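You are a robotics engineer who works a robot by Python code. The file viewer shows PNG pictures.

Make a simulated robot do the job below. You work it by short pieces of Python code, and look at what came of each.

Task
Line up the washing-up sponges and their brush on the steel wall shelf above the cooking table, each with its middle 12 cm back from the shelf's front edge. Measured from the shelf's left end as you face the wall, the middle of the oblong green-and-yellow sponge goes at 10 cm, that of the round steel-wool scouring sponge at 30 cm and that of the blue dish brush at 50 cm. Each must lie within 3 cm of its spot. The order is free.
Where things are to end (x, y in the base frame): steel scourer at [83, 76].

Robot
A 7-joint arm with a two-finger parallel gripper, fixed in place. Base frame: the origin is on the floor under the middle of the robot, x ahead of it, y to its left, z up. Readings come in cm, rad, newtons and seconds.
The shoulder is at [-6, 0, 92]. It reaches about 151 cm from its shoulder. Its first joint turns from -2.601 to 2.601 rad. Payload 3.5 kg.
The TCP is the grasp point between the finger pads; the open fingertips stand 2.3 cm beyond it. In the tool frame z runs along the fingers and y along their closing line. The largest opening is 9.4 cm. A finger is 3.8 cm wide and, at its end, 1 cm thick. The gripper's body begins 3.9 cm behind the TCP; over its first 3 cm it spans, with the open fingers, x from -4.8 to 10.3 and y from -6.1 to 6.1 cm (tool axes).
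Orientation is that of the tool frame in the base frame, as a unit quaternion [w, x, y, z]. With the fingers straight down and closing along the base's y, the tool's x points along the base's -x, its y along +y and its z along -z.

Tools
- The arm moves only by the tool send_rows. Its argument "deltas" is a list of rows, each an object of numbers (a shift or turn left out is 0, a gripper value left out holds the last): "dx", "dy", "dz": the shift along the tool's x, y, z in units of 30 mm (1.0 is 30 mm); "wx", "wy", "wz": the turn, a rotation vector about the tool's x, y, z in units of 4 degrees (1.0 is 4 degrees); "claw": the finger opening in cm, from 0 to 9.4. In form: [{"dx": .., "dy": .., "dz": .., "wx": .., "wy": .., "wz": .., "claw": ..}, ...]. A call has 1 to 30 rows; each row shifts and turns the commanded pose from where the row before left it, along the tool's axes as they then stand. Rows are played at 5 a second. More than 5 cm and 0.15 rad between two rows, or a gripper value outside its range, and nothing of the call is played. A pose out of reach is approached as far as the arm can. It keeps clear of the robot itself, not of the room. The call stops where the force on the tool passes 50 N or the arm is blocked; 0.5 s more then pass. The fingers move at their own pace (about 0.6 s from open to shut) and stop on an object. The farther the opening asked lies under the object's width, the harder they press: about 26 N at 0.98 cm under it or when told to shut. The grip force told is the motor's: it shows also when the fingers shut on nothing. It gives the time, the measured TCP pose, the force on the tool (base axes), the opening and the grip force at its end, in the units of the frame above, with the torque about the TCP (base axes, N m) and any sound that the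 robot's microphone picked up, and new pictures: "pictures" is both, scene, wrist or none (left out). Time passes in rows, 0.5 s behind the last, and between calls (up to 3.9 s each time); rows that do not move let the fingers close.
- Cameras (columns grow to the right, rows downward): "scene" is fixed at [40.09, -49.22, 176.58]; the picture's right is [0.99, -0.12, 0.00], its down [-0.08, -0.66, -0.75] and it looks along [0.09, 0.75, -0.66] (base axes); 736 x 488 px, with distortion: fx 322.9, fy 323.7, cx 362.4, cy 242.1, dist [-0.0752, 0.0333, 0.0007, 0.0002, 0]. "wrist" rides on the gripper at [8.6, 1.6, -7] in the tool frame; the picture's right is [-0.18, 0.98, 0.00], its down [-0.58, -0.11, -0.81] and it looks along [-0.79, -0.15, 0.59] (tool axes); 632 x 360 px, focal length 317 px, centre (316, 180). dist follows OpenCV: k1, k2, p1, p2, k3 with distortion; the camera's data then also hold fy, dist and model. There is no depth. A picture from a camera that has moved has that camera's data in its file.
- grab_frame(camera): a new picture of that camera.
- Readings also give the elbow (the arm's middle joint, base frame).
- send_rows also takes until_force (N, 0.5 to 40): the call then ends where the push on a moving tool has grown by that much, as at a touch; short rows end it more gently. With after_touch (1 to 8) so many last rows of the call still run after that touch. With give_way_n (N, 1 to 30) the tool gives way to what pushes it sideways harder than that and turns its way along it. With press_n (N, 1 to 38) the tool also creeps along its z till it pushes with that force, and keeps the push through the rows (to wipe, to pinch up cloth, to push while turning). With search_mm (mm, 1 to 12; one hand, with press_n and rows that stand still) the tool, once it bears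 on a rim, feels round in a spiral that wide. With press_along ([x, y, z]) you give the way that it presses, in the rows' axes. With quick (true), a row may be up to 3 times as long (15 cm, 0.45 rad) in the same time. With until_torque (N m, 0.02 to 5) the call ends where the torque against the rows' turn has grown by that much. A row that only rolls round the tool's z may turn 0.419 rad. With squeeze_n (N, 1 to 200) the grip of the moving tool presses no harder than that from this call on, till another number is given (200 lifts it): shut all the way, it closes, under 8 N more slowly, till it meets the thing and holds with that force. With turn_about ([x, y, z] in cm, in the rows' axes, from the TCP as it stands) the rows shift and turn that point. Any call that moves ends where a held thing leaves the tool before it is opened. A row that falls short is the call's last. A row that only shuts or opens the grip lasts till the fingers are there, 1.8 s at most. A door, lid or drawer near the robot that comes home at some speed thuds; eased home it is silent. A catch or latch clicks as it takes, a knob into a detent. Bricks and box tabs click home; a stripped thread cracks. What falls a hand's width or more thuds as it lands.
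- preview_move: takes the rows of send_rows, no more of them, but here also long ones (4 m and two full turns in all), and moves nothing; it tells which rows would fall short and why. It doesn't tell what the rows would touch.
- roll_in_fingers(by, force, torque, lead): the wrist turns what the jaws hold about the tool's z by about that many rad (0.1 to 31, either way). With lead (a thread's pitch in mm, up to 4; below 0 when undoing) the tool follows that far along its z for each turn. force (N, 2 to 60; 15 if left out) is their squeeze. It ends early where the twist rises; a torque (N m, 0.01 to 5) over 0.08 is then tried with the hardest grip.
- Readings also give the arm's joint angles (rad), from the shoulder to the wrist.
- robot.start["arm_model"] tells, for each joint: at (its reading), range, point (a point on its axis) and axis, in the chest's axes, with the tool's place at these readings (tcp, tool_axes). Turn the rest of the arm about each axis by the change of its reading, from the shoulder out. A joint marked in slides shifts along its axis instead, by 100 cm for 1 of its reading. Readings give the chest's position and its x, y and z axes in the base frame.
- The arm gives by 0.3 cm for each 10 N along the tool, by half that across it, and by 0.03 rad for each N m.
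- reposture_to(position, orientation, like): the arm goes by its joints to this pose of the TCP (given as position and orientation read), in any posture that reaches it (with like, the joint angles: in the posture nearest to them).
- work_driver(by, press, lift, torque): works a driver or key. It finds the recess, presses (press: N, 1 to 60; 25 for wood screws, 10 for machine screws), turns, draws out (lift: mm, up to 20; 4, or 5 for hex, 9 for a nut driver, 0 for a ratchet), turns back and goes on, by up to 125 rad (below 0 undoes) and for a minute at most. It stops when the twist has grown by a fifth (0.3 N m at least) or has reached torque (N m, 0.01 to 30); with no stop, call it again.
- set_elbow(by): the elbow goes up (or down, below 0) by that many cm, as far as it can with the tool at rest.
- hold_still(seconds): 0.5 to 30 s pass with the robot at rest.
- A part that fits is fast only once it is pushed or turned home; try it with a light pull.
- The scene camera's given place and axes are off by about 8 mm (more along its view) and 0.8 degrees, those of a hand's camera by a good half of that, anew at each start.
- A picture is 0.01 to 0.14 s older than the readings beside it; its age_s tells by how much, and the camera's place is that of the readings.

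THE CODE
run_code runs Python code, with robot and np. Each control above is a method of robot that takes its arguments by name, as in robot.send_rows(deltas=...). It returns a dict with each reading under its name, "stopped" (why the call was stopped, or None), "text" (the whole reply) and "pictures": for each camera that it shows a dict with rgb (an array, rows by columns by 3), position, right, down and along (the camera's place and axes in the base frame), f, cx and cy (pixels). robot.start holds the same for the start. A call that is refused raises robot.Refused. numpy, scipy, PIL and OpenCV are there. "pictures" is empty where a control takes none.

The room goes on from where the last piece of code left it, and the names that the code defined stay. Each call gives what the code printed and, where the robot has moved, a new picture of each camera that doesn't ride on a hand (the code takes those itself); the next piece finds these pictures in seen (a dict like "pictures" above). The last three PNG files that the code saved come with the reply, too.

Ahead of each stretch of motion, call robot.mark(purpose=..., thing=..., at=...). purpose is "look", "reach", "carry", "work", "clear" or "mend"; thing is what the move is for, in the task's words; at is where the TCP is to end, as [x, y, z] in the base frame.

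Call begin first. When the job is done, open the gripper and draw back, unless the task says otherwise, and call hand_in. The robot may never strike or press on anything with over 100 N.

Request:
begin()

```text
The code runs in /workdir/runs/start0.
clock: 0.0
position: [96.02, -18.22, 107.14]
orientation: [-0.001, 0.0, 1.0, -0.001]
contact_force: [-0.6, 0.5, 0.1]
wrist_torque: [0.03, -0.01, 0.02]
opening: 9.4
grip_force: 0.0
joint angles: [0.176, 1.874, 0.239, 0.307, 0.0, -1.874, -0.176]
elbow: [86.5, -16.29, 121.54]
chest position: [-6.1, 0.07, 91.87]
chest axes: [[1.0, 0.0, 0.0001], [0.0, 1.0, 0.0001], [-0.0001, -0.0001, 1.0]]
at 0 s; pictures: scene
```

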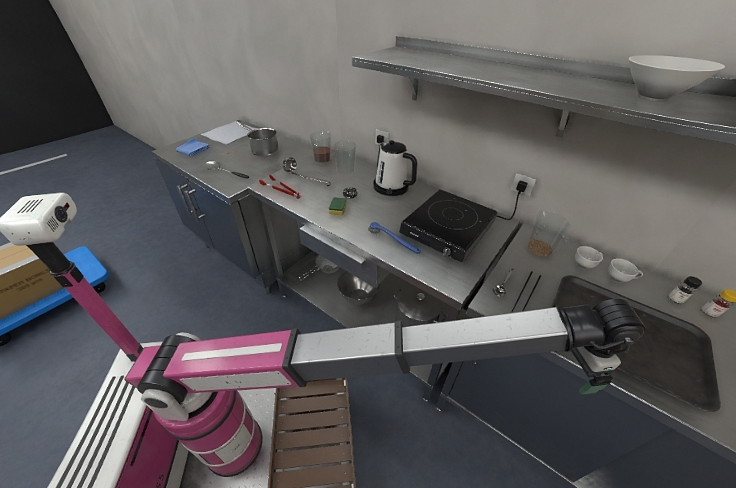

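```python
import json
s=robot.start
for k,v in s.items():
    if k not in('pictures',): print(k, v)
print({k:{a:(b if a!='rgb' else b.shape) for a,b in v.items()} for k,v in s['pictures'].items()})
from PIL import Image
sc=robot.grab_frame(camera='scene'); wr=robot.grab_frame(camera='wrist')
print(sc['text'], wr['text'])
S0=sc['pictures']['scene']; W0=wr['pictures']['wrist']
Image.fromarray(S0['rgb']).resize((1472,976),Image.LANCZOS).save('s0.png')
Image.fromarray(W0['rgb']).resize((1264,720),Image.LANCZOS).save('w0.png')
Image.fromarray(S0['rgb'][120:300,240:520]).resize((1400,900),Image.BICUBIC).save('s0c.png')
print({a:b for a,b in W0.items() if a!='rgb'})
```

```text
stopped None
text clock: 0.0
position: [96.02, -18.22, 107.14]
orientation: [-0.001, 0.0, 1.0, -0.001]
contact_force: [-0.6, 0.5, 0.1]
wrist_torque: [0.03, -0.01, 0.02]
opening: 9.4
grip_force: 0.0
joint angles: [0.176, 1.874, 0.239, 0.307, 0.0, -1.874, -0.176]
elbow: [86.5, -16.29, 121.54]
chest position: [-6.1, 0.07, 91.87]
chest axes: [[1.0, 0.0, 0.0001], [0.0, 1.0, 0.0001], [-0.0001, -0.0001, 1.0]]
clock 0.0
position [96.02, -18.22, 107.14]
orientation [-0.001, 0.0, 1.0, -0.001]
contact_force [-0.6, 0.5, 0.1]
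wrist_torque [0.03, -0.01, 0.02]
opening 9.4
grip_force 0.0
joint angles [0.176, 1.874, 0.239, 0.307, 0.0, -1.874, -0.176]
elbow [86.5, -16.29, 121.54]
chest position [-6.1, 0.07, 91.87]
chest axes [[1.0, 0.0, 0.0001], [0.0, 1.0, 0.0001], [-0.0001, -0.0001, 1.0]]
arm_model {'at': [0.1768, 1.87413, 0.23894, 0.307, 0.0, -1.87413, -0.1768], 'range': [[-2.56563, 2.56563], [0.66323, 2.40855], [0.0, 0.40143], [0.0, 0.40143], [-2.86234, 2.86234], [-2.00713, 2.00713], [-3.00197, 3.00197]], 'point': [[0.01, 0.01, -12.91], [0.01, 0.01, 0.09], [61.91, -11.05, 19.77], [92.63, -16.54, 29.54], [92.63, -16.54, 29.54], [102.03, -18.21, 32.53], [102.03, -18.22, 26.03]], 'axis': [[-0.0001, -0.0001, -1.0], [-0.1759, -0.9844, 0.0001], [0.9395, -0.1678, 0.2987], [0.9395, -0.1678, 0.2987], [0.9395, -0.1678, 0.2987], [-0.1759, -0.9844, 0.0002], [0.0, -0.0002, -1.0]], 'slides': [False, False, True, True, False, False, False], 'tcp': [102.03, -18.22, 15.33], 'tool_axes': [[-1.0, 0.0, 0.0], [0.0, 1.0, -0.0002], [0.0, -0.0002, -1.0]]}
{'scene': {'position': array([ 40.09, -49.22, 176.58]), 'right': array([ 0.993 , -0.1183,  0.    ]), 'down': array([-0.0782, -0.6562, -0.7505]), 'along': array([ 0.0888,  0.7453, -0.6608]), 'f': 322.9, 'cx': 362.4, 'cy': 242.1, 'fy': 323.7, 'dist': array([-0.0752,  0.0333,  0.0007,  0.0002,  0.    ]), 'model': 'radial', 'age_s': 0.098, 'rgb': (488, 736, 3)}, 'wrist': {'position': array([ 87.42, -16.58, 114.13]), 'right': array([ 1.843e-01,  9.829e-01, -9.000e-04]), 'down': array([ 0.5821, -0.1083,  0.8059]), 'along': array([ 0.792 , -0.149 , -0.5921]), 'f': 317.0, 'cx': 316.0, 'cy': 180.0, 'age_s': 0.028, 'rgb': (360, 632, 3)}}
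taken taken
{'position': array([ 87.42, -16.58, 114.13]), 'right': array([ 1.843e-01,  9.829e-01, -9.000e-04]), 'down': array([ 0.5821, -0.1083,  0.8059]), 'along': array([ 0.792 , -0.149 , -0.5921]), 'f': 317.0, 'cx': 316.0, 'cy': 180.0, 'age_s': 0.028}
at 0 s; pictures: s0.png, w0.png, s0c.png
```

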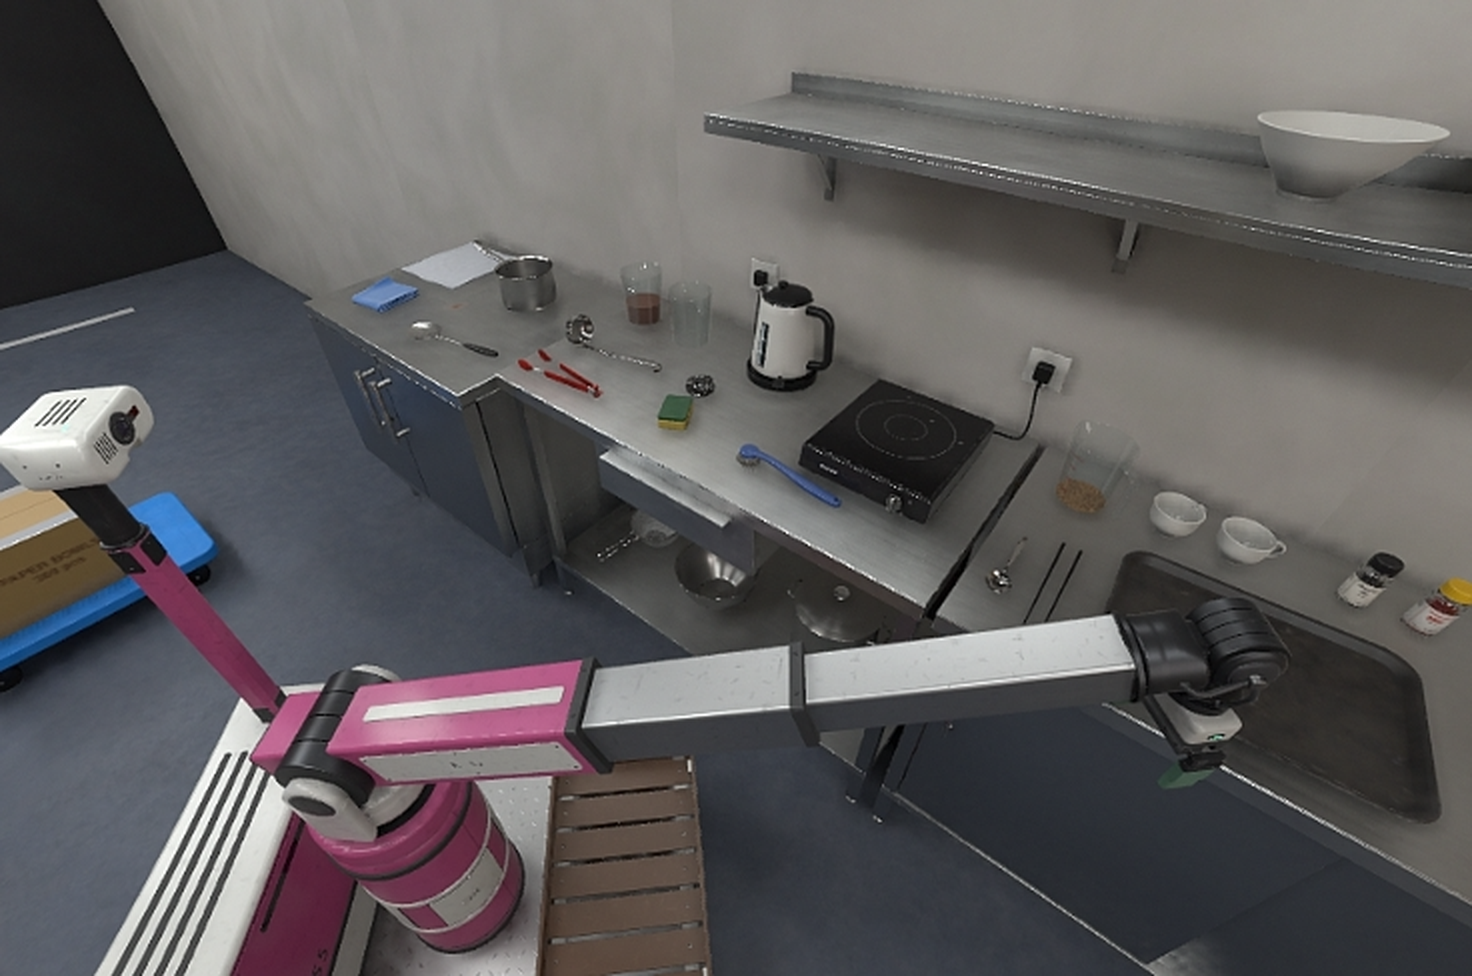

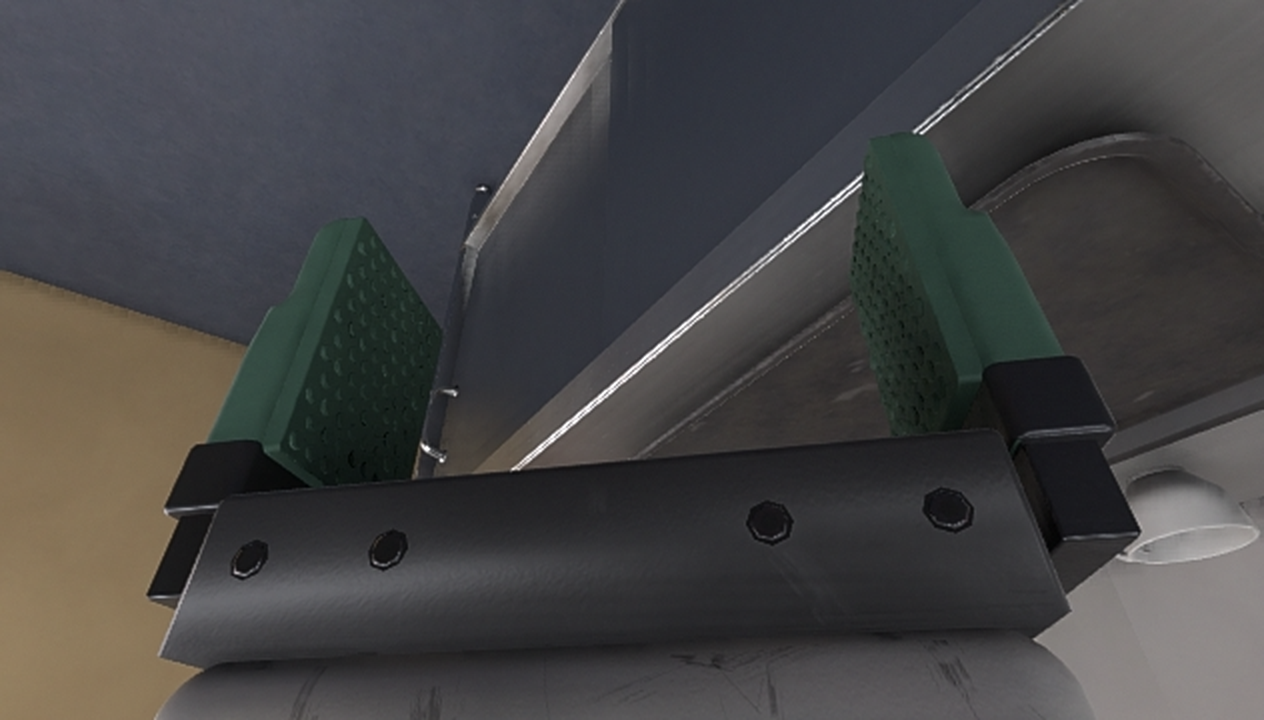

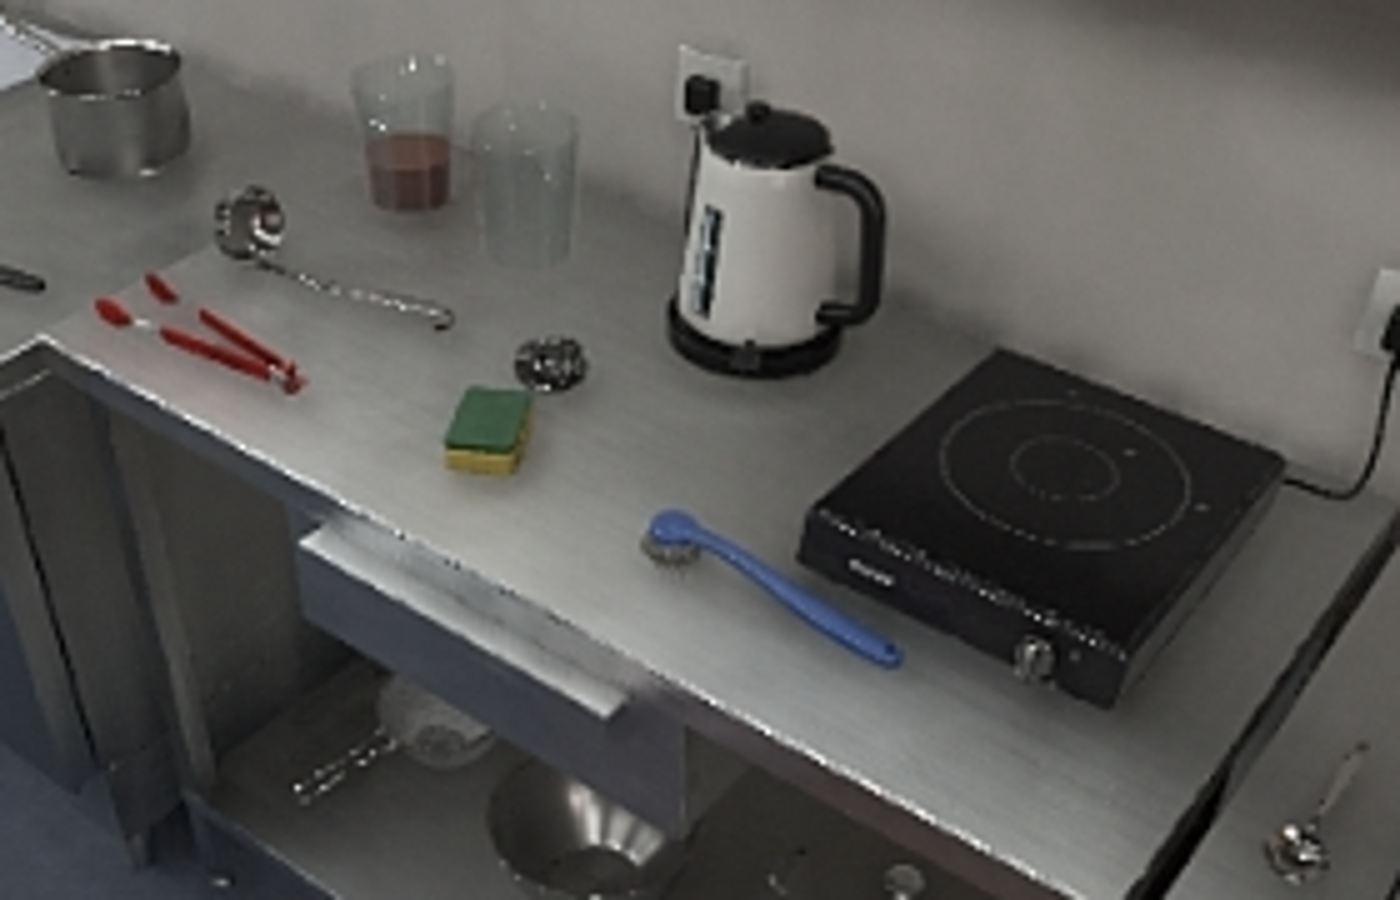

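```python
import cv2
from scipy.spatial.transform import Rotation as Rot
def ray(c,u,v):
    K=np.array([[c['f'],0,c['cx']],[0,c.get('fy',c['f']),c['cy']],[0,0,1.]])
    d=c.get('dist',np.zeros(5))
    p=cv2.undistortPointsIter(np.array([[[u,v]]],float),K,np.array(d,float),None,None,(cv2.TERM_CRITERIA_COUNT|cv2.TERM_CRITERIA_EPS,100,1e-9))[0,0]
    r=p[0]*np.array(c['right'])+p[1]*np.array(c['down'])+np.array(c['along'])
    return r/np.linalg.norm(r)
def atz(c,u,v,z):
    r=ray(c,u,v); o=np.array(c['position']); return o+r*(z-o[2])/r[2]
def proj(c,P):
    P=np.atleast_2d(np.array(P,float))-np.array(c['position'])
    M=np.array([c['right'],c['down'],c['along']])
    Q=P@M.T
    K=np.array([[c['f'],0,c['cx']],[0,c.get('fy',c['f']),c['cy']],[0,0,1.]])
    return cv2.projectPoints(Q,np.zeros(3),np.zeros(3),K,np.array(c.get('dist',np.zeros(5)),float))[0][:,0]
from PIL import ImageDraw
def crop(c,x0,y0,x1,y1,k,name,pts=None,step=10,gain=1.0):
    a=np.clip(c['rgb'][y0:y1,x0:x1].astype(float)*gain,0,255).astype(np.uint8)
    im=Image.fromarray(a).resize(((x1-x0)*k,(y1-y0)*k),Image.BICUBIC)
    d=ImageDraw.Draw(im)
    for x in range((x0//step+1)*step,x1,step):
        X=(x-x0+.5)*k; d.line([X,0,X,8],fill=(255,255,0)); d.text((X-8,9),str(x),fill=(255,255,0))
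    for y in range((y0//step+1)*step,y1,step):
        Y=(y-y0+.5)*k; d.line([0,Y,8,Y],fill=(255,255,0)); d.text((10,Y-5),str(y),fill=(255,255,0))
    if pts is not None:
        for u,v in pts:
            X=(u-x0+.5)*k;Y=(v-y0+.5)*k; d.ellipse([X-3,Y-3,X+3,Y+3],outline=(255,0,0))
    im.save(name)
crop(S0,340,20,460,110,10,'a.png')
crop(S0,600,40,736,160,8,'b.png')
crop(S0,310,170,440,270,10,'c.png')
np.set_printoptions(precision=2,suppress=True)
for z in (130,135,140,145,150):
    print(z,[atz(S0,*p,z) for p in [(352.5,57),(396,46),(735,131)]])
for z in (80,85,90):
    print(z,[atz(S0,*p,z) for p in [(248,187),(462,303),(521,224)]])
```

```text
130 [array([ 61.83, 189.1 , 130.  ]), array([ 98.52, 224.64, 130.  ]), array([194.94,  50.2 , 130.  ])]
135 [array([ 59.49, 163.52, 135.  ]), array([ 92.25, 195.24, 135.  ]), array([178.32,  39.53, 135.  ])]
140 [array([ 57.16, 137.94, 140.  ]), array([ 85.97, 165.85, 140.  ]), array([161.7 ,  28.86, 140.  ])]
145 [array([ 54.83, 112.36, 145.  ]), array([ 79.7 , 136.45, 145.  ]), array([145.08,  18.19, 145.  ])]
150 [array([ 52.49,  86.77, 150.  ]), array([ 73.43, 107.05, 150.  ]), array([128.45,   7.51, 150.  ])]
80 [array([ -6.  , 114.46,  80.  ]), array([86.14, 21.  , 80.  ]), array([132.18,  63.87,  80.  ])]
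85 [array([ -3.61, 105.99,  85.  ]), array([83.76, 17.36, 85.  ]), array([127.41,  58.02,  85.  ])]
90 [array([-1.23, 97.52, 90.  ]), array([81.38, 13.73, 90.  ]), array([122.65,  52.16,  90.  ])]
at 0 s; pictures: a.png, b.png, c.png
```

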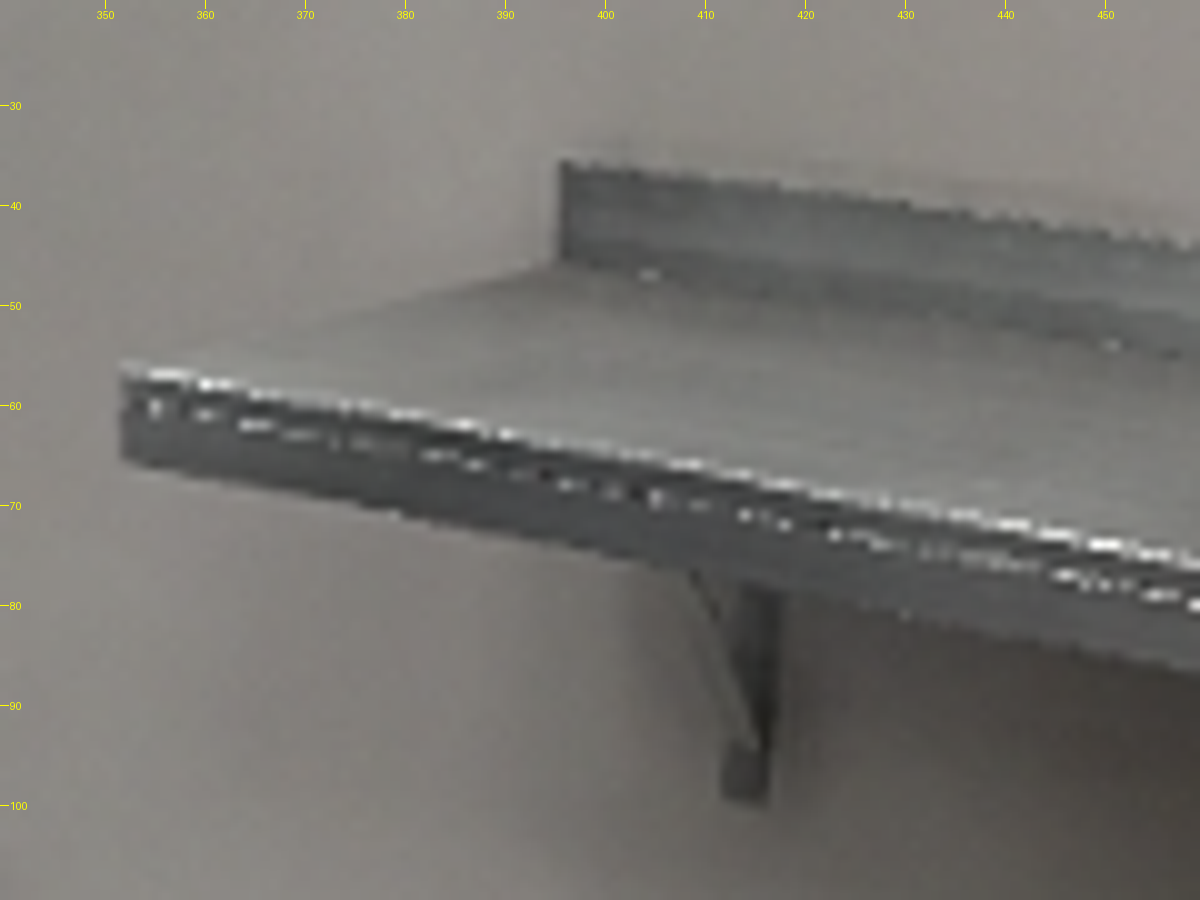

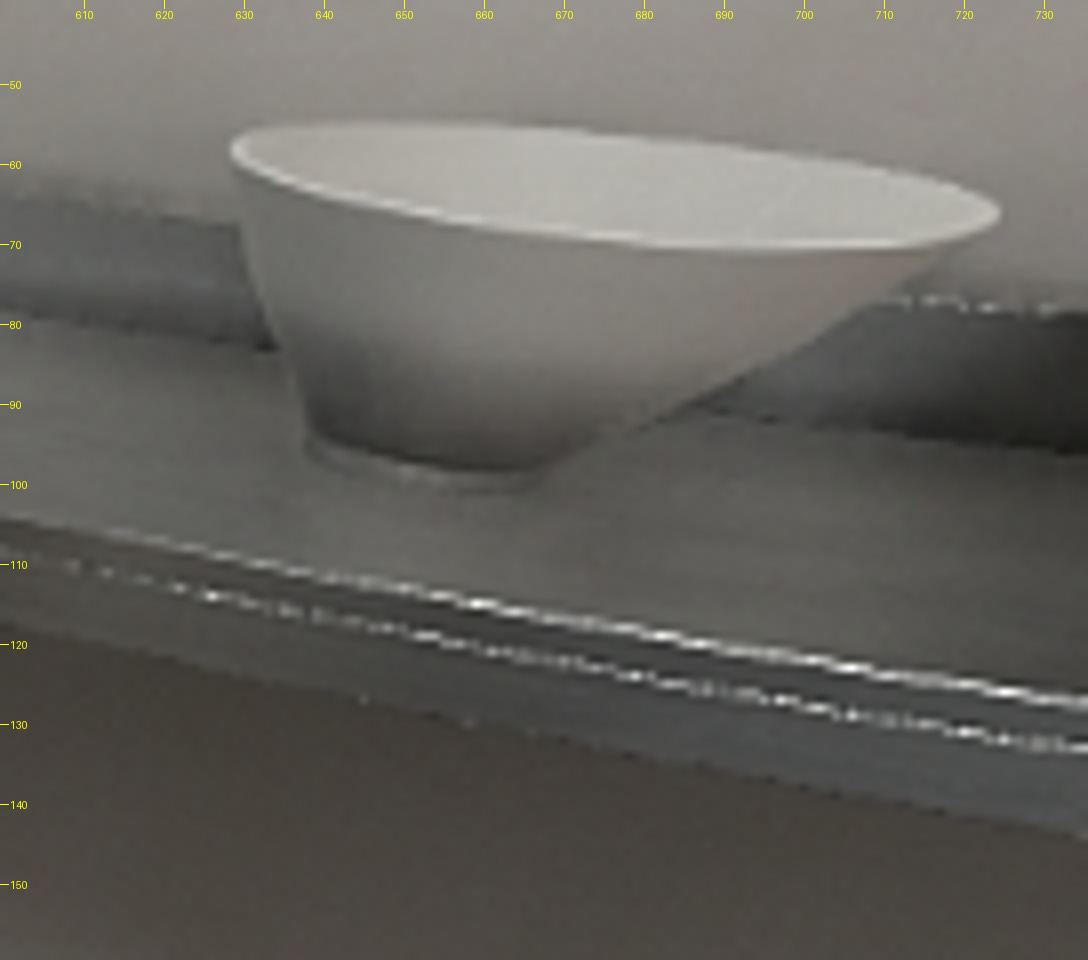

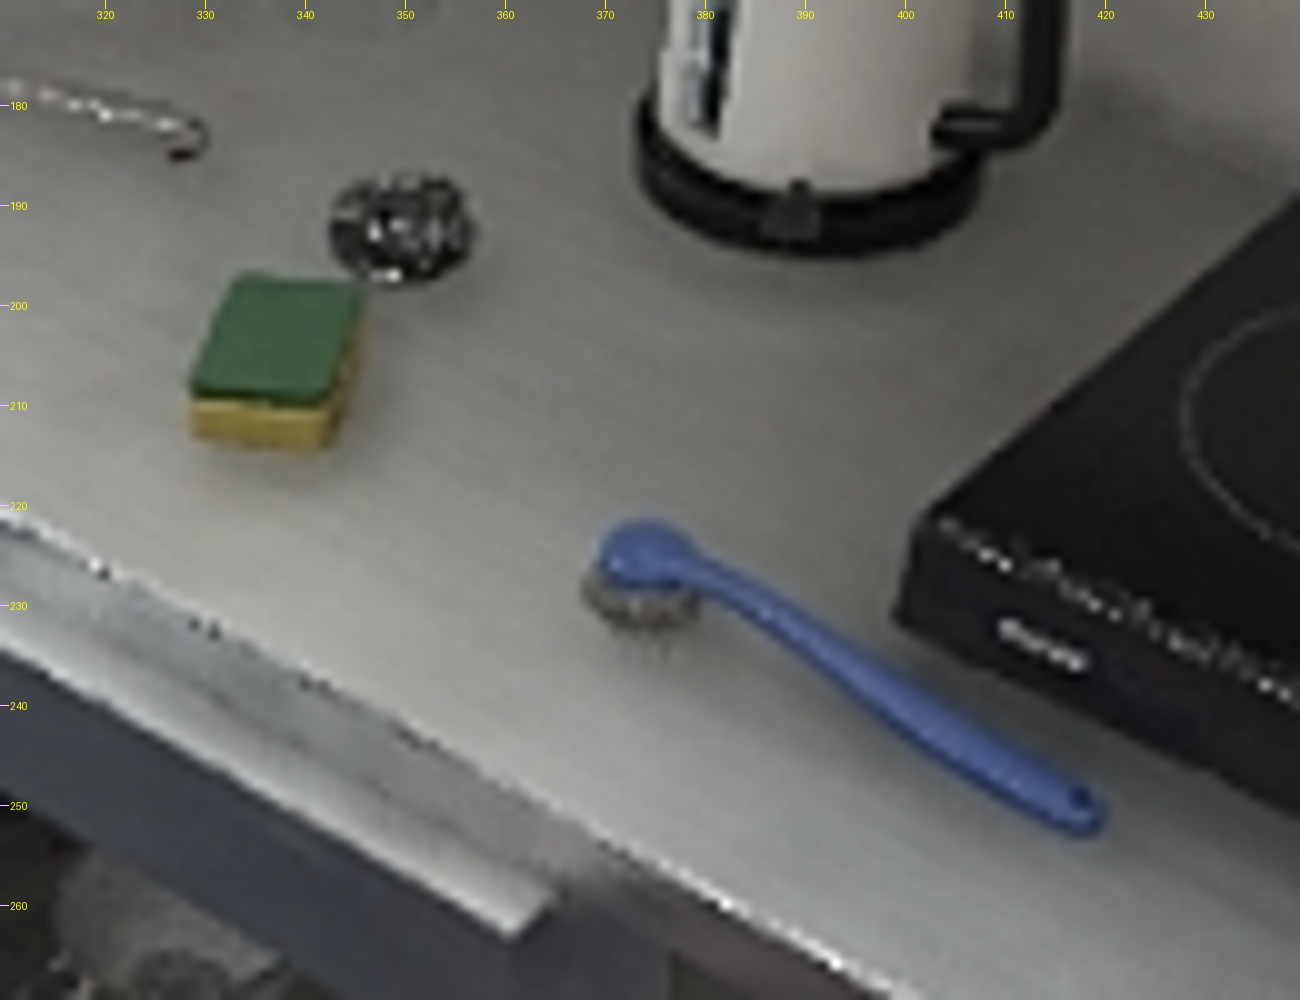

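```python
am=s['arm_model']; CH=np.array(s['chest position'])
def fk(q,allp=False):
    T=np.eye(4); pts=[]
    for i in range(7):
        a=np.array(am['axis'][i]); a/=np.linalg.norm(a); p=np.array(am['point'][i]); d=q[i]-am['at'][i]
        M=np.eye(4)
        if am['slides'][i]: M[:3,3]=a*100*d
        else:
            R=Rot.from_rotvec(a*d).as_matrix(); M[:3,:3]=R; M[:3,3]=p-R@p
        T=T@M; pts.append(T[:3,:3]@p+T[:3,3]+CH)
    P=T[:3,:3]@np.array(am['tcp'])+T[:3,3]+CH; R=T[:3,:3]@np.array(am['tool_axes']).T
    return (P,R,pts) if allp else (P,R)
from scipy.optimize import least_squares
def ik(P,R,q0):
    def f(x):
        q=[x[0],x[1],x[2]/2,x[2]/2,x[3],x[4],x[5]]
        p,r=fk(q); return np.r_[(p-P)/20,Rot.from_matrix(R.T@r).as_rotvec()]
    r=least_squares(f,q0); return r.x,r.cost
def lean(az,th,roll=0):
    a=np.radians(az);t=np.radians(th); h=np.array([np.cos(a),np.sin(a),0]); up=np.array([0,0,1.])
    z=h*np.sin(t)-up*np.cos(t); x=h*np.cos(t)+up*np.sin(t)
    R=np.array([x,np.cross(z,x),z]).T
    return Rot.from_rotvec(h*np.radians(roll)).as_matrix()@R
# shelf
edge=[(356,57),(360,58),(386,62),(408,66),(441,72),(450,74),(659.5,115),(682,119),(705.5,123),(725,126)]
for z in (148,149,150,151):
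    E=np.array([atz(S0,*p,z) for p in edge]); d=np.linalg.svd(E-E.mean(0))[2][0]; d*=np.sign(d[0]); n=np.array([-d[1],d[0],0])
    c=atz(S0,351.5,56.3,z); b=atz(S0,395.5,45.7,z)
    print(z,np.degrees(np.arctan2(d[1],d[0])),c,c+30*d+12*n,'depth',(b-c)@n,(b-c)@d,(atz(S0,730,96,z)-c)@n,'bowl',(atz(S0,653,94,z)-c)@d,(atz(S0,653,94,z)-c)@n)
for zt in (85,88):
    print('table',zt)
    E=np.array([atz(S0,*p,zt) for p in [(248,187),(319,226),(382,260),(393,266),(462,303)]]); d=np.linalg.svd(E-E.mean(0))[2][0]; d*=np.sign(d[0]); print(np.degrees(np.arctan2(d[1],d[0])))
    print('sponge',[atz(S0,*p,zt+3) for p in [(333,196.7),(345.8,197.7),(342,209),(328.3,208)]])
    print('scourer',[atz(S0,*p,zt+1.7) for p in [(349.7,192.4),(342.4,192.4),(357,192.4)]])
    print('brush',atz(S0,374,225,zt+4),atz(S0,419.5,252,zt+.7))
    print('kettle',atz(S0,390.5,186,zt+1),atz(S0,373,186,zt+1),'glass',atz(S0,345,169,zt),'ladle end',atz(S0,329,184,zt),'hob',atz(S0,399,232,zt+1),atz(S0,462,261,zt+1))
for nm,P,az,th in [('sp',[38,78,88],85,35),('sp shelf',[69,90.2,152],60,35),('sp shelf',[69,90.2,152],75,35),('sc',[83,76,152],55,35),('br',[62,50,89],-45,35),('br shelf',[94,62.5,153.5],-10,35),('br shelf',[94,62.5,153.5],-10,40)]:
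    rel=az-np.degrees(np.arctan2(P[1],P[0]+6)); j7=np.radians(((180-rel)+180)%360-180)
    print(nm,ik(np.array(P),lean(az,th),[-np.arctan2(P[1],P[0]+6),2,.5,0,-1.5,j7]))
crop(S0,550,285,660,405,9,'a.png',gain=1.8)
```

```text
148 -45.22489871555421 [ 53.15  98.41 148.  ] [ 82.79  85.56 148.  ] depth 31.030476635343174 0.9668730535551819 31.418153049347673 bowl 102.53354113810184 21.37215691878254
149 -45.224898715554225 [ 52.69  93.24 149.  ] [ 82.34  80.4  149.  ] depth 29.944735675394128 0.933042645803072 30.318847484290067 bowl 98.94594347756646 20.62435576697072
150 -45.22489871555421 [ 52.23  88.08 150.  ] [ 81.88  75.23 150.  ] depth 28.858994715445114 0.8992122380509776 29.219541919232373 bowl 95.35834581703104 19.876554615158856
151 -45.22489871555421 [ 51.78  82.91 151.  ] [ 81.42  70.07 151.  ] depth 27.77325375549609 0.865381830298861 28.120236354174736 bowl 91.77074815649567 19.128753463347028
table 85
-45.41798871441985
sponge [array([41.55, 86.11, 88.  ]), array([47.78, 84.46, 88.  ]), array([45.25, 75.16, 88.  ]), array([38.87, 76.75, 88.  ])]
scourer [array([50.26, 91.03, 86.7 ]), array([46.55, 91.48, 86.7 ]), array([53.97, 90.59, 86.7 ])]
brush [58.23 60.16 89.  ] [74.96 44.38 85.7 ]
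kettle [72.38 95.8  86.  ] [63.16 96.87 86.  ] glass [ 49.94 118.9   85.  ] ladle end [ 40.06 103.38  85.  ] hob [69.07 57.71 86.  ] [90.55 36.88 86.  ]
table 88
-45.41798871441986
sponge [array([41.5 , 81.53, 91.  ]), array([47.52, 79.93, 91.  ]), array([45.07, 70.95, 91.  ]), array([38.91, 72.49, 91.  ])]
scourer [array([49.92, 86.35, 89.7 ]), array([46.33, 86.79, 89.7 ]), array([53.5 , 85.92, 89.7 ])]
brush [57.6  56.41 92.  ] [73.81 41.29 88.7 ]
kettle [71.31 91.   89.  ] [62.39 92.03 89.  ] glass [ 49.62 113.4   88.  ] ladle end [40.06 98.38 88.  ] hob [68.11 54.17 89.  ] [88.87 34.03 89.  ]
sp (array([-1.01,  1.7 ,  0.27,  0.29, -1.16,  2.62]), np.float64(7.643740564323787e-20))
sp shelf (array([-0.86,  2.17,  0.77,  0.11, -1.57,  2.99]), np.float64(2.119820490575065e-24))
sp shelf (array([-0.84,  2.17,  0.77,  0.26, -1.61,  2.76]), np.float64(5.637890346926533e-24))
sc (array([-0.68,  2.17,  0.77,  0.16, -1.58,  2.91]), np.float64(2.5380730657943384e-24))
br (array([-0.75,  1.7 ,  0.3 , -0.61, -1.66, -1.68]), np.float64(5.485747369626605e-19))
br shelf (array([-0.62,  2.17,  0.8 , -0.42, -1.7 , -2.51]), np.float64(9.951592617621014e-23))
br shelf (array([-0.62,  2.17,  0.79, -0.48, -1.63, -2.51]), np.float64(1.6742386477933074e-22))
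at 0 s; pictures: a.png
```

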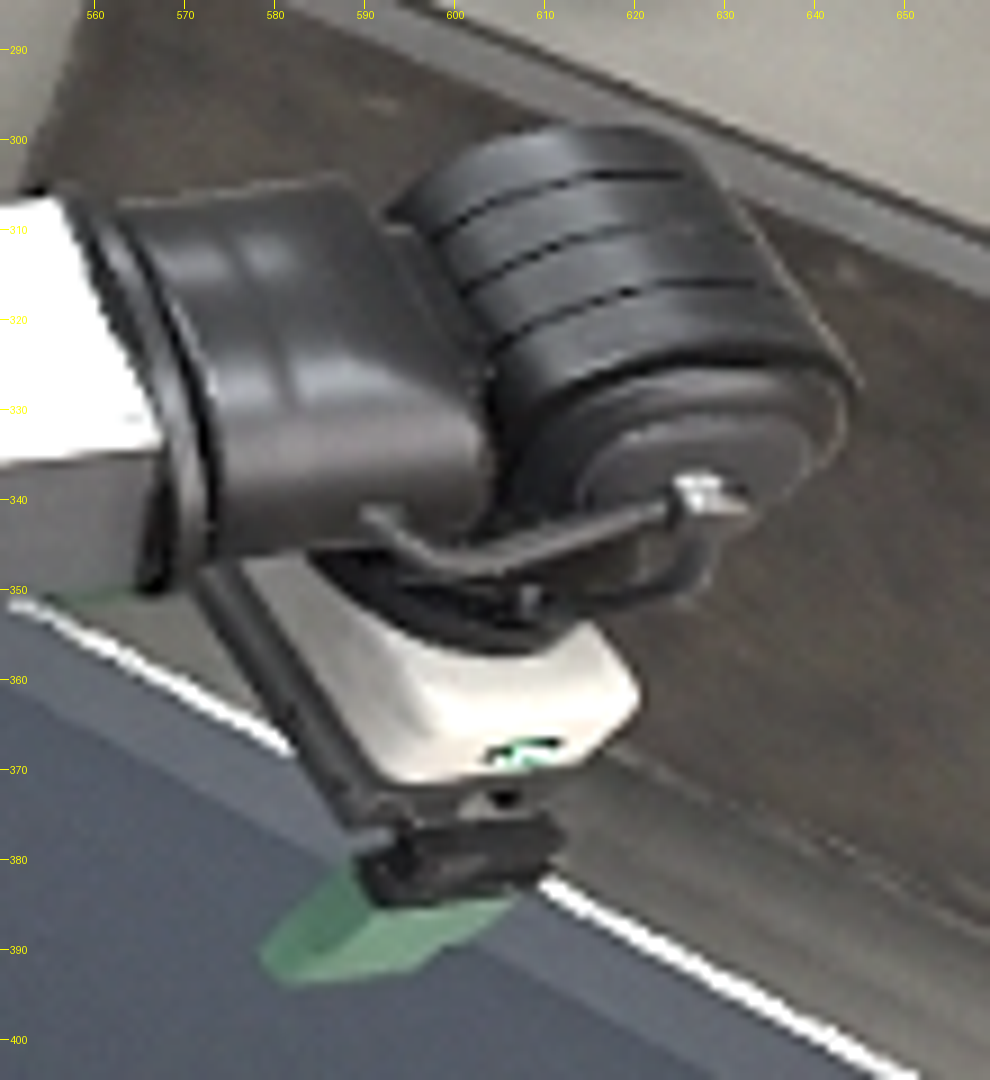

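```python
for z in (84,86,88,90,92):
    n=np.array([.711,.703,0])
    print(z,[round(atz(W0,*p,z)@n,1) for p in [(256,235),(430,88),(539,1)]],[round(atz(S0,*p,z)@n,1) for p in [(551,352),(610,383),(650,404)]],[round(atz(S0,*p,z)@n,1) for p in [(319,226),(393,266)]])
print('feet',[atz(S0,*p,0)@n for p in [(284,297),(425,401),(439,410)]])
def Rq(q): return Rot.from_quat([q[1],q[2],q[3],q[0]]).as_matrix()
def pose(r): return np.array(r['position'],float),Rq(r['orientation'])
from scipy.spatial.transform import Slerp
def rows_from(P0,R0,poses,claws=None):
    rows=[];P,R=P0,R0
    for i,(p,r) in enumerate(poses):
        d=R.T@(p-P)/3; w=np.degrees(Rot.from_matrix(R.T@r).as_rotvec())/4
        row=dict(dx=float(d[0]),dy=float(d[1]),dz=float(d[2]),wx=float(w[0]),wy=float(w[1]),wz=float(w[2]))
        if claws is not None and claws[i] is not None: row['claw']=float(claws[i])
        rows.append(row);P,R=p,r
    return rows
def rounded(pts,rad):
    pts=[np.array(p,float) for p in pts]; out=[pts[0]]
    if np.isscalar(rad): rad=[rad]*(len(pts)-2)
    for i in range(1,len(pts)-1):
        a,b,c=pts[i-1],pts[i],pts[i+1]; la=np.linalg.norm(a-b); lc=np.linalg.norm(c-b)
        A=b+(a-b)/la*min(rad[i-1],la*(.8 if i==1 else .5)); C=b+(c-b)/lc*min(rad[i-1],lc*(.9 if i==len(pts)-2 else .5))
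        for t in np.linspace(0,1,25): out.append((1-t)**2*A+2*t*(1-t)*b+t*t*C)
    out.append(pts[-1]); return np.array(out)
def profile(n,ramp=3):
    v=np.array([min(1,(i+.6)/ramp,(n-i-.4)/ramp) for i in range(n)]); return np.cumsum(v)/v.sum()
def path(pts,R0,R1,n,rad=8,rs=(0,1),ramp=3,Rmid=None):
    C=rounded(pts,rad); L=np.r_[0,np.cumsum(np.linalg.norm(np.diff(C,axis=0),axis=1))]
    if callable(R1): fn=R1
    else:
        sl=Slerp([0,1],Rot.from_matrix([R0,R1])); fn=lambda u: sl(u).as_matrix()
    out=[]
    for t in profile(n,ramp):
        p=np.array([np.interp(t*L[-1],L,C[:,k]) for k in range(3)]); u=float(np.clip((t-rs[0])/(rs[1]-rs[0]),0,1))
        out.append((p,fn(u)))
    return out
def check(rows,poses,q):
    print('max step',max(3*np.linalg.norm([r['dx'],r['dy'],r['dz']]) for r in rows),max(np.radians(4)*np.linalg.norm([r['wx'],r['wy'],r['wz']]) for r in rows))
    x=[q[0],q[1],q[2]+q[3],q[4],q[5],q[6]];X=[]
    for p,r in poses: x,_=ik(p,r,x);X.append(x)
    X=np.array(X);print('min',X.min(0),'max',X.max(0),'end',X[-1])
    print(robot.preview_move(deltas=rows)['text'])
P,R=pose(s)
ps=path([P,[42.6,77,103]],R,lean(74.5,35),27)
rows=rows_from(P,R,ps); check(rows,ps,s['joint angles'])
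```

```text
84 [np.float64(74.6), np.float64(74.4), np.float64(74.8)] [np.float64(72.3), np.float64(72.6), np.float64(72.8)] [np.float64(72.5), np.float64(72.5)]
86 [np.float64(73.0), np.float64(72.8), np.float64(73.2)] [np.float64(70.6), np.float64(70.9), np.float64(71.1)] [np.float64(70.8), np.float64(70.8)]
88 [np.float64(71.4), np.float64(71.2), np.float64(71.6)] [np.float64(68.9), np.float64(69.2), np.float64(69.4)] [np.float64(69.1), np.float64(69.1)]
90 [np.float64(69.8), np.float64(69.7), np.float64(70.0)] [np.float64(67.2), np.float64(67.5), np.float64(67.7)] [np.float64(67.4), np.float64(67.4)]
92 [np.float64(68.2), np.float64(68.1), np.float64(68.4)] [np.float64(65.5), np.float64(65.8), np.float64(66.0)] [np.float64(65.7), np.float64(65.7)]
feet [np.float64(71.50940396037005), np.float64(70.90191775399887), np.float64(71.37217218972313)]
max step 4.514864081869393 0.07896484884204429
min [-0.97  1.87  0.27  0.   -1.97 -0.16] max [ 0.17  1.92  0.54  0.4  -1.29  2.81] end [-0.97  1.87  0.31  0.19 -1.29  2.81]
would fall short: row 2, 3, 4, 5, 6, 7, 8, 9, 10, 11, 12, 13, 14, 15, 16, 17, 18, 19, 20, 21, 22, 23, 24, 25, 26, 27 (row 2: the arm would meet the robot's body; short by 1.4 cm and 0.017 rad; another posture of the arm reaches the last pose)
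at 0 s; pictures: scene
```

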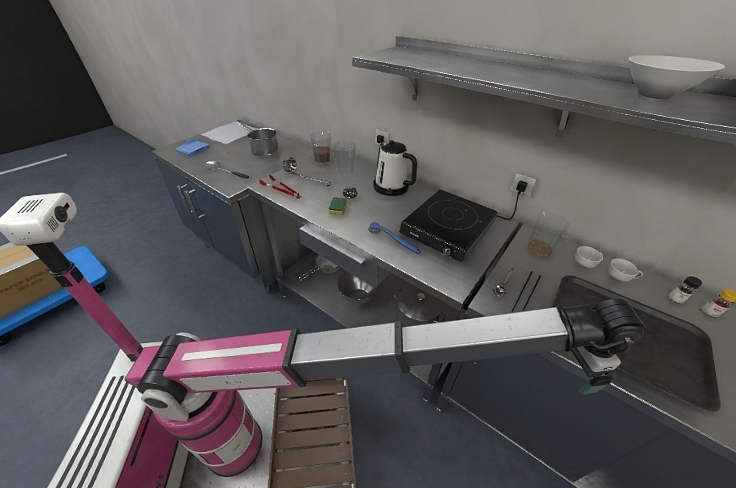

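```python
def x2q(x): return [x[0],x[1],x[2]/2,x[2]/2,x[3],x[4],x[5]]
def q2x(q): return np.array([q[0],q[1],q[2]+q[3],q[4],q[5],q[6]])
x0=q2x(s['joint angles']); G=np.array([42.6,76.5,103.5])
x1,_=ik(G,lean(74.5,35),[-.97,1.87,.31,.19,-1.29,2.81])
dR=fk(x2q(x0))[1].T@R
ps=path([P,G],R,lambda u: fk(x2q(x0+(x1-x0)*u))[1],27)
rows=rows_from(P,R,ps); check(rows,ps,s['joint angles'])
```

```text
max step 4.49613071741802 0.09222506699772269
min [-0.97  1.87  0.25  0.   -1.87 -0.16] max [ 0.17  1.95  0.54  0.2  -1.3   2.81] end [-0.97  1.88  0.31  0.2  -1.3   2.81]
every row is in reach
at 0 s; pictures: scene
```

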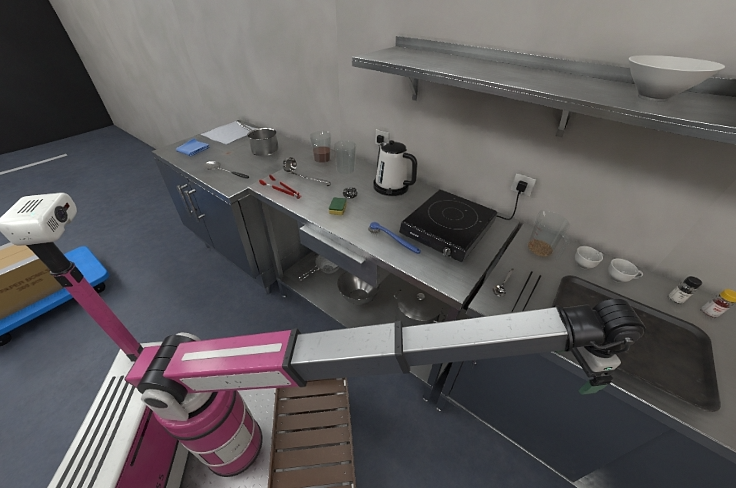

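```python
robot.mark(purpose='reach',thing='green-and-yellow sponge',at=G.tolist())
r=robot.send_rows(deltas=rows,pictures='both'); print(r['text'])
W1=r['pictures']['wrist'];S1=r['pictures']['scene'];r1=r
crop(W1,0,0,632,360,2,'w.png',step=50)
P,R=pose(r)
crop(S1,280,120,420,240,8,'a.png',pts=proj(S1,[P+R@np.array([x,y,2.3]) for x in(-1.9,1.9) for y in (-4.7,4.7)]))
```

```text
clock: 6.7
position: [42.62, 76.46, 103.7]
orientation: [-0.182, 0.758, 0.579, 0.239]
contact_force: [-0.2, 0.8, 0.3]
wrist_torque: [0.01, 0.01, 0.02]
opening: 9.4
grip_force: 0.0
joint angles: [-0.969, 1.88, 0.131, 0.182, 0.195, -1.3, 2.81]
elbow: [34.6, 59.03, 115.01]
joints allow a turn about the tool's z of: [0.175, -5.76]
chest position: [-6.09, 0.15, 91.88]
chest axes: [[1.0, 0.0, 0.0004], [0.0, 1.0, -0.0013], [-0.0004, 0.0013, 1.0]]
at 7 s; pictures: scene, w.png, a.png
```

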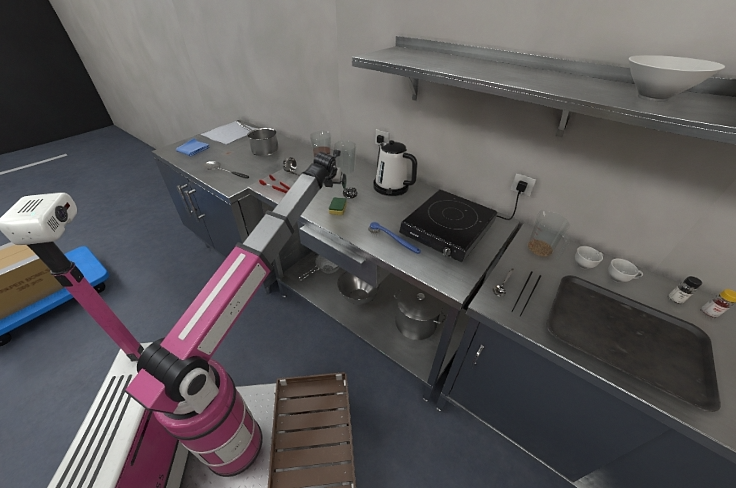

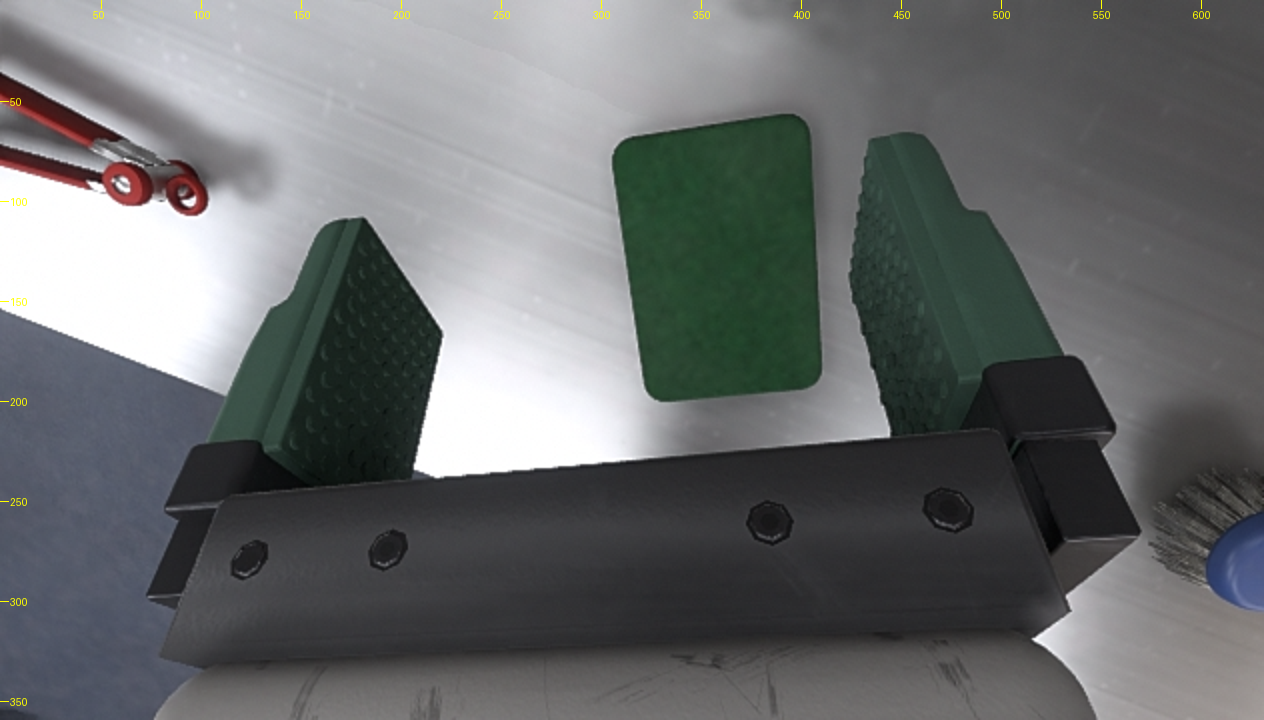

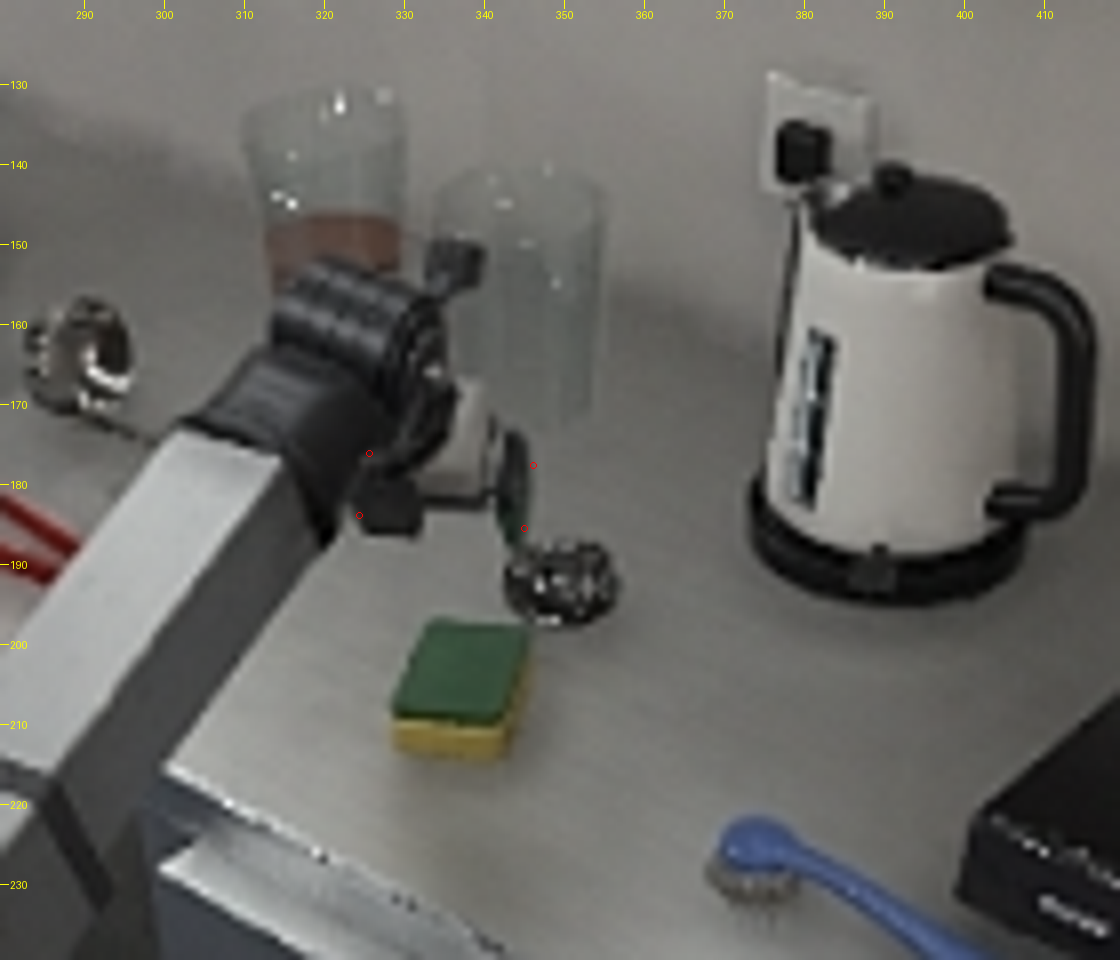

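```python
def tri(obs):
    A=np.zeros((3,3));b=np.zeros(3)
    for c,u,v in obs:
        d=ray(c,u,v);M=np.eye(3)-np.outer(d,d);A+=M;b+=M@np.array(c['position'])
    p=np.linalg.solve(A,b); return p,[np.round(proj(c,p)[0]-[u,v],1) for c,u,v in obs]
a=W1['rgb'].astype(int); m=((a[...,1]-a[...,0]>15)&(a[...,1]-a[...,2]>10)); m[:,:295]=0;m[:,417:]=0;m[210:]=0
cs=max(cv2.findContours(m.astype(np.uint8),cv2.RETR_EXTERNAL,cv2.CHAIN_APPROX_NONE)[0],key=len)[:,0]
for z in (88,90,91,92,93):
    Q=np.array([atz(W1,u,v,z)[:2] for u,v in cs],np.float32); print(z,cv2.minAreaRect(Q), atz(S0,337.3,202.7,z), 'scene width',np.linalg.norm(atz(S0,330.3,202.3,z)-atz(S0,344,203.3,z)))
for z in (85,87,88,89,90):
    print(z,[atz(W1,*p,z)@n for p in [(0,154),(112,197),(216,238)]],atz(S0,319,226,z)@n)
print('fingers',proj(W1,[P+R@np.array([x,y,2.3]) for x in(-1.9,1.9) for y in (-4.7,4.7)]))
def intool(c,u,v,P,R,ax,val):
    o=R.T@(np.array(c['position'])-P);d=R.T@ray(c,u,v); return o+d*(val-o[ax])/d[ax]
print([intool(S1,u,v,P,R,1,y) for u,v,y in [(328,186,0),(328,179,0),(336,183,3),(336.5,152,1.6),(344,188,5.2)]])
print([intool(W1,u,v,P,R,1,y) for u,v,y in [(180,108,-4.7),(220,165,-4.7),(434,68,4.7),(424,138,4.7)]])
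crop(S1,305,140,365,200,16,'a.png',gain=1.7)
```

```text
88 ((43.68952941894531, 73.87361907958984), (11.331199645996094, 7.729269981384277), 74.18444061279297) [43.36 80.63 88.  ] scene width 6.725216766748499
90 ((43.78328323364258, 74.2580795288086), (10.474716186523438, 7.145047664642334), 74.18437957763672) [43.28 77.7  90.  ] scene width 6.573371727986968
91 ((43.830169677734375, 74.45030212402344), (10.046485900878906, 6.8529372215271), 74.18450927734375) [43.25 76.24 91.  ] scene width 6.497449208606199
92 ((43.87704849243164, 74.64253234863281), (9.618245124816895, 6.560825824737549), 74.184326171875) [43.21 74.77 92.  ] scene width 6.421526689225419
93 ((43.92393493652344, 74.83477783203125), (9.19000244140625, 6.268710613250732), 74.18443298339844) [43.17 73.3  93.  ] scene width 6.34560416984465
85 [np.float64(65.95181910481227), np.float64(66.07485610619497), np.float64(66.06128745109503)] 71.61240133842523
87 [np.float64(67.41158087637966), np.float64(67.526265060289), np.float64(67.51361756303699)] 69.91530434479289
88 [np.float64(68.14146176216337), np.float64(68.25196953733602), np.float64(68.23978261900795)] 69.06675584797671
89 [np.float64(68.87134264794706), np.float64(68.97767401438303), np.float64(68.96594767497893)] 68.21820735116053
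90 [np.float64(69.60122353373076), np.float64(69.70337849143004), np.float64(69.69211273094992)] 67.36965885434437
fingers [[225.31 164.06]
 [433.75 137.74]
 [183.36 100.8 ]
 [446.38  58.46]]
[array([-7.57,  0.  , -9.19]), array([ -5.3 ,   0.  , -10.98]), array([-5.79,  3.  , -8.7 ]), array([  7.34,   1.6 , -10.43]), array([-4.77,  5.2 , -1.66])]
[array([ 1.93, -4.7 ,  1.86]), array([-1.48, -4.7 ,  1.91]), array([0.68, 4.7 , 3.53]), array([-3.4,  4.7,  3.7])]
at 7 s; pictures: a.png
```

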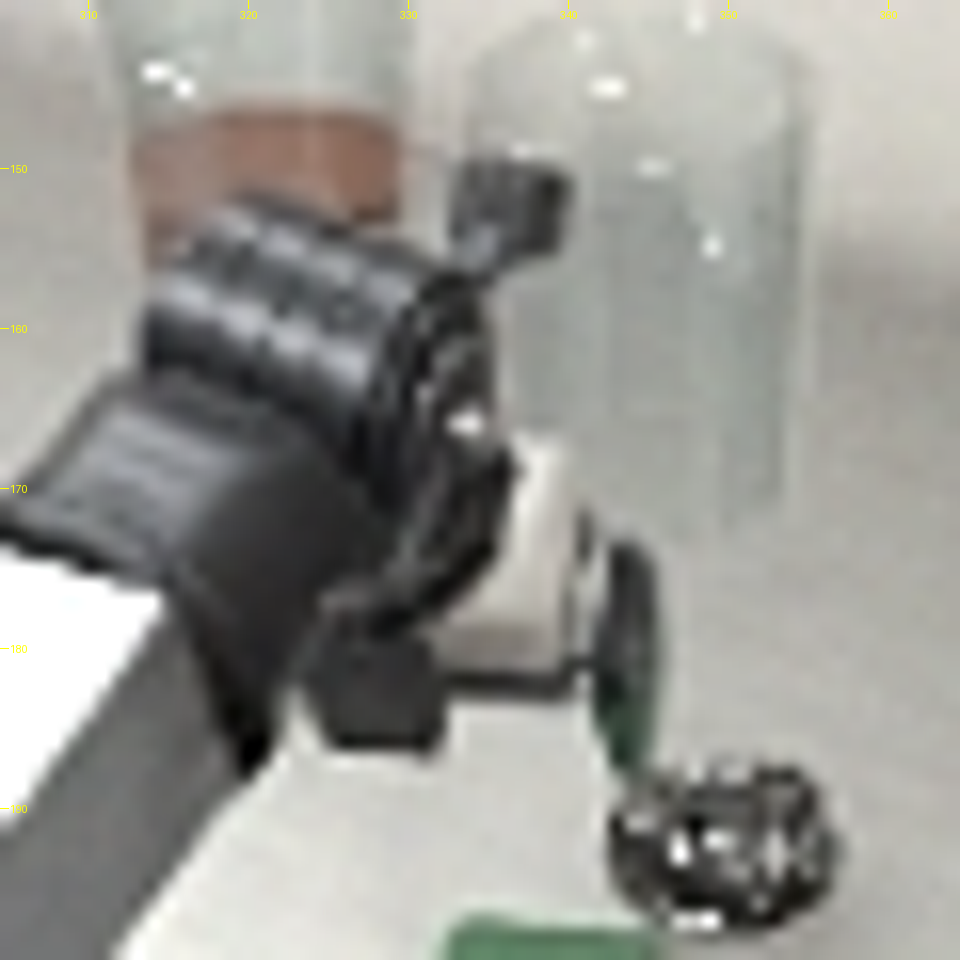

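```python
P0,R0=pose(s);P1,R1=pose(r1)
fpts=lambda P,R,zs=(2.3,):[P+R@np.array([x,y,z]) for z in zs for x in(-1.9,1.9) for y in (-5.7,-4.7,4.7,5.7)]
crop(S0,565,355,625,405,16,'a.png',gain=1.7,pts=proj(S0,fpts(P0,R0,(2.3,-3.9))))
fr=[robot.grab_frame(camera='scene')['pictures']['scene']['rgb'].astype(float) for i in range(4)]
S1a=dict(S1);S1a['rgb']=np.mean(fr+[S1['rgb']],0)
crop(S1a,315,160,365,220,16,'b.png',gain=1.5,pts=proj(S1,fpts(P1,R1,(2.3,-3.9))))
crop(W1,130,40,510,260,4,'c.png',gain=1.5,pts=proj(W1,fpts(P1,R1,(2.3,0))),step=20)
```

```text
at 7 s; pictures: a.png, b.png, c.png
```

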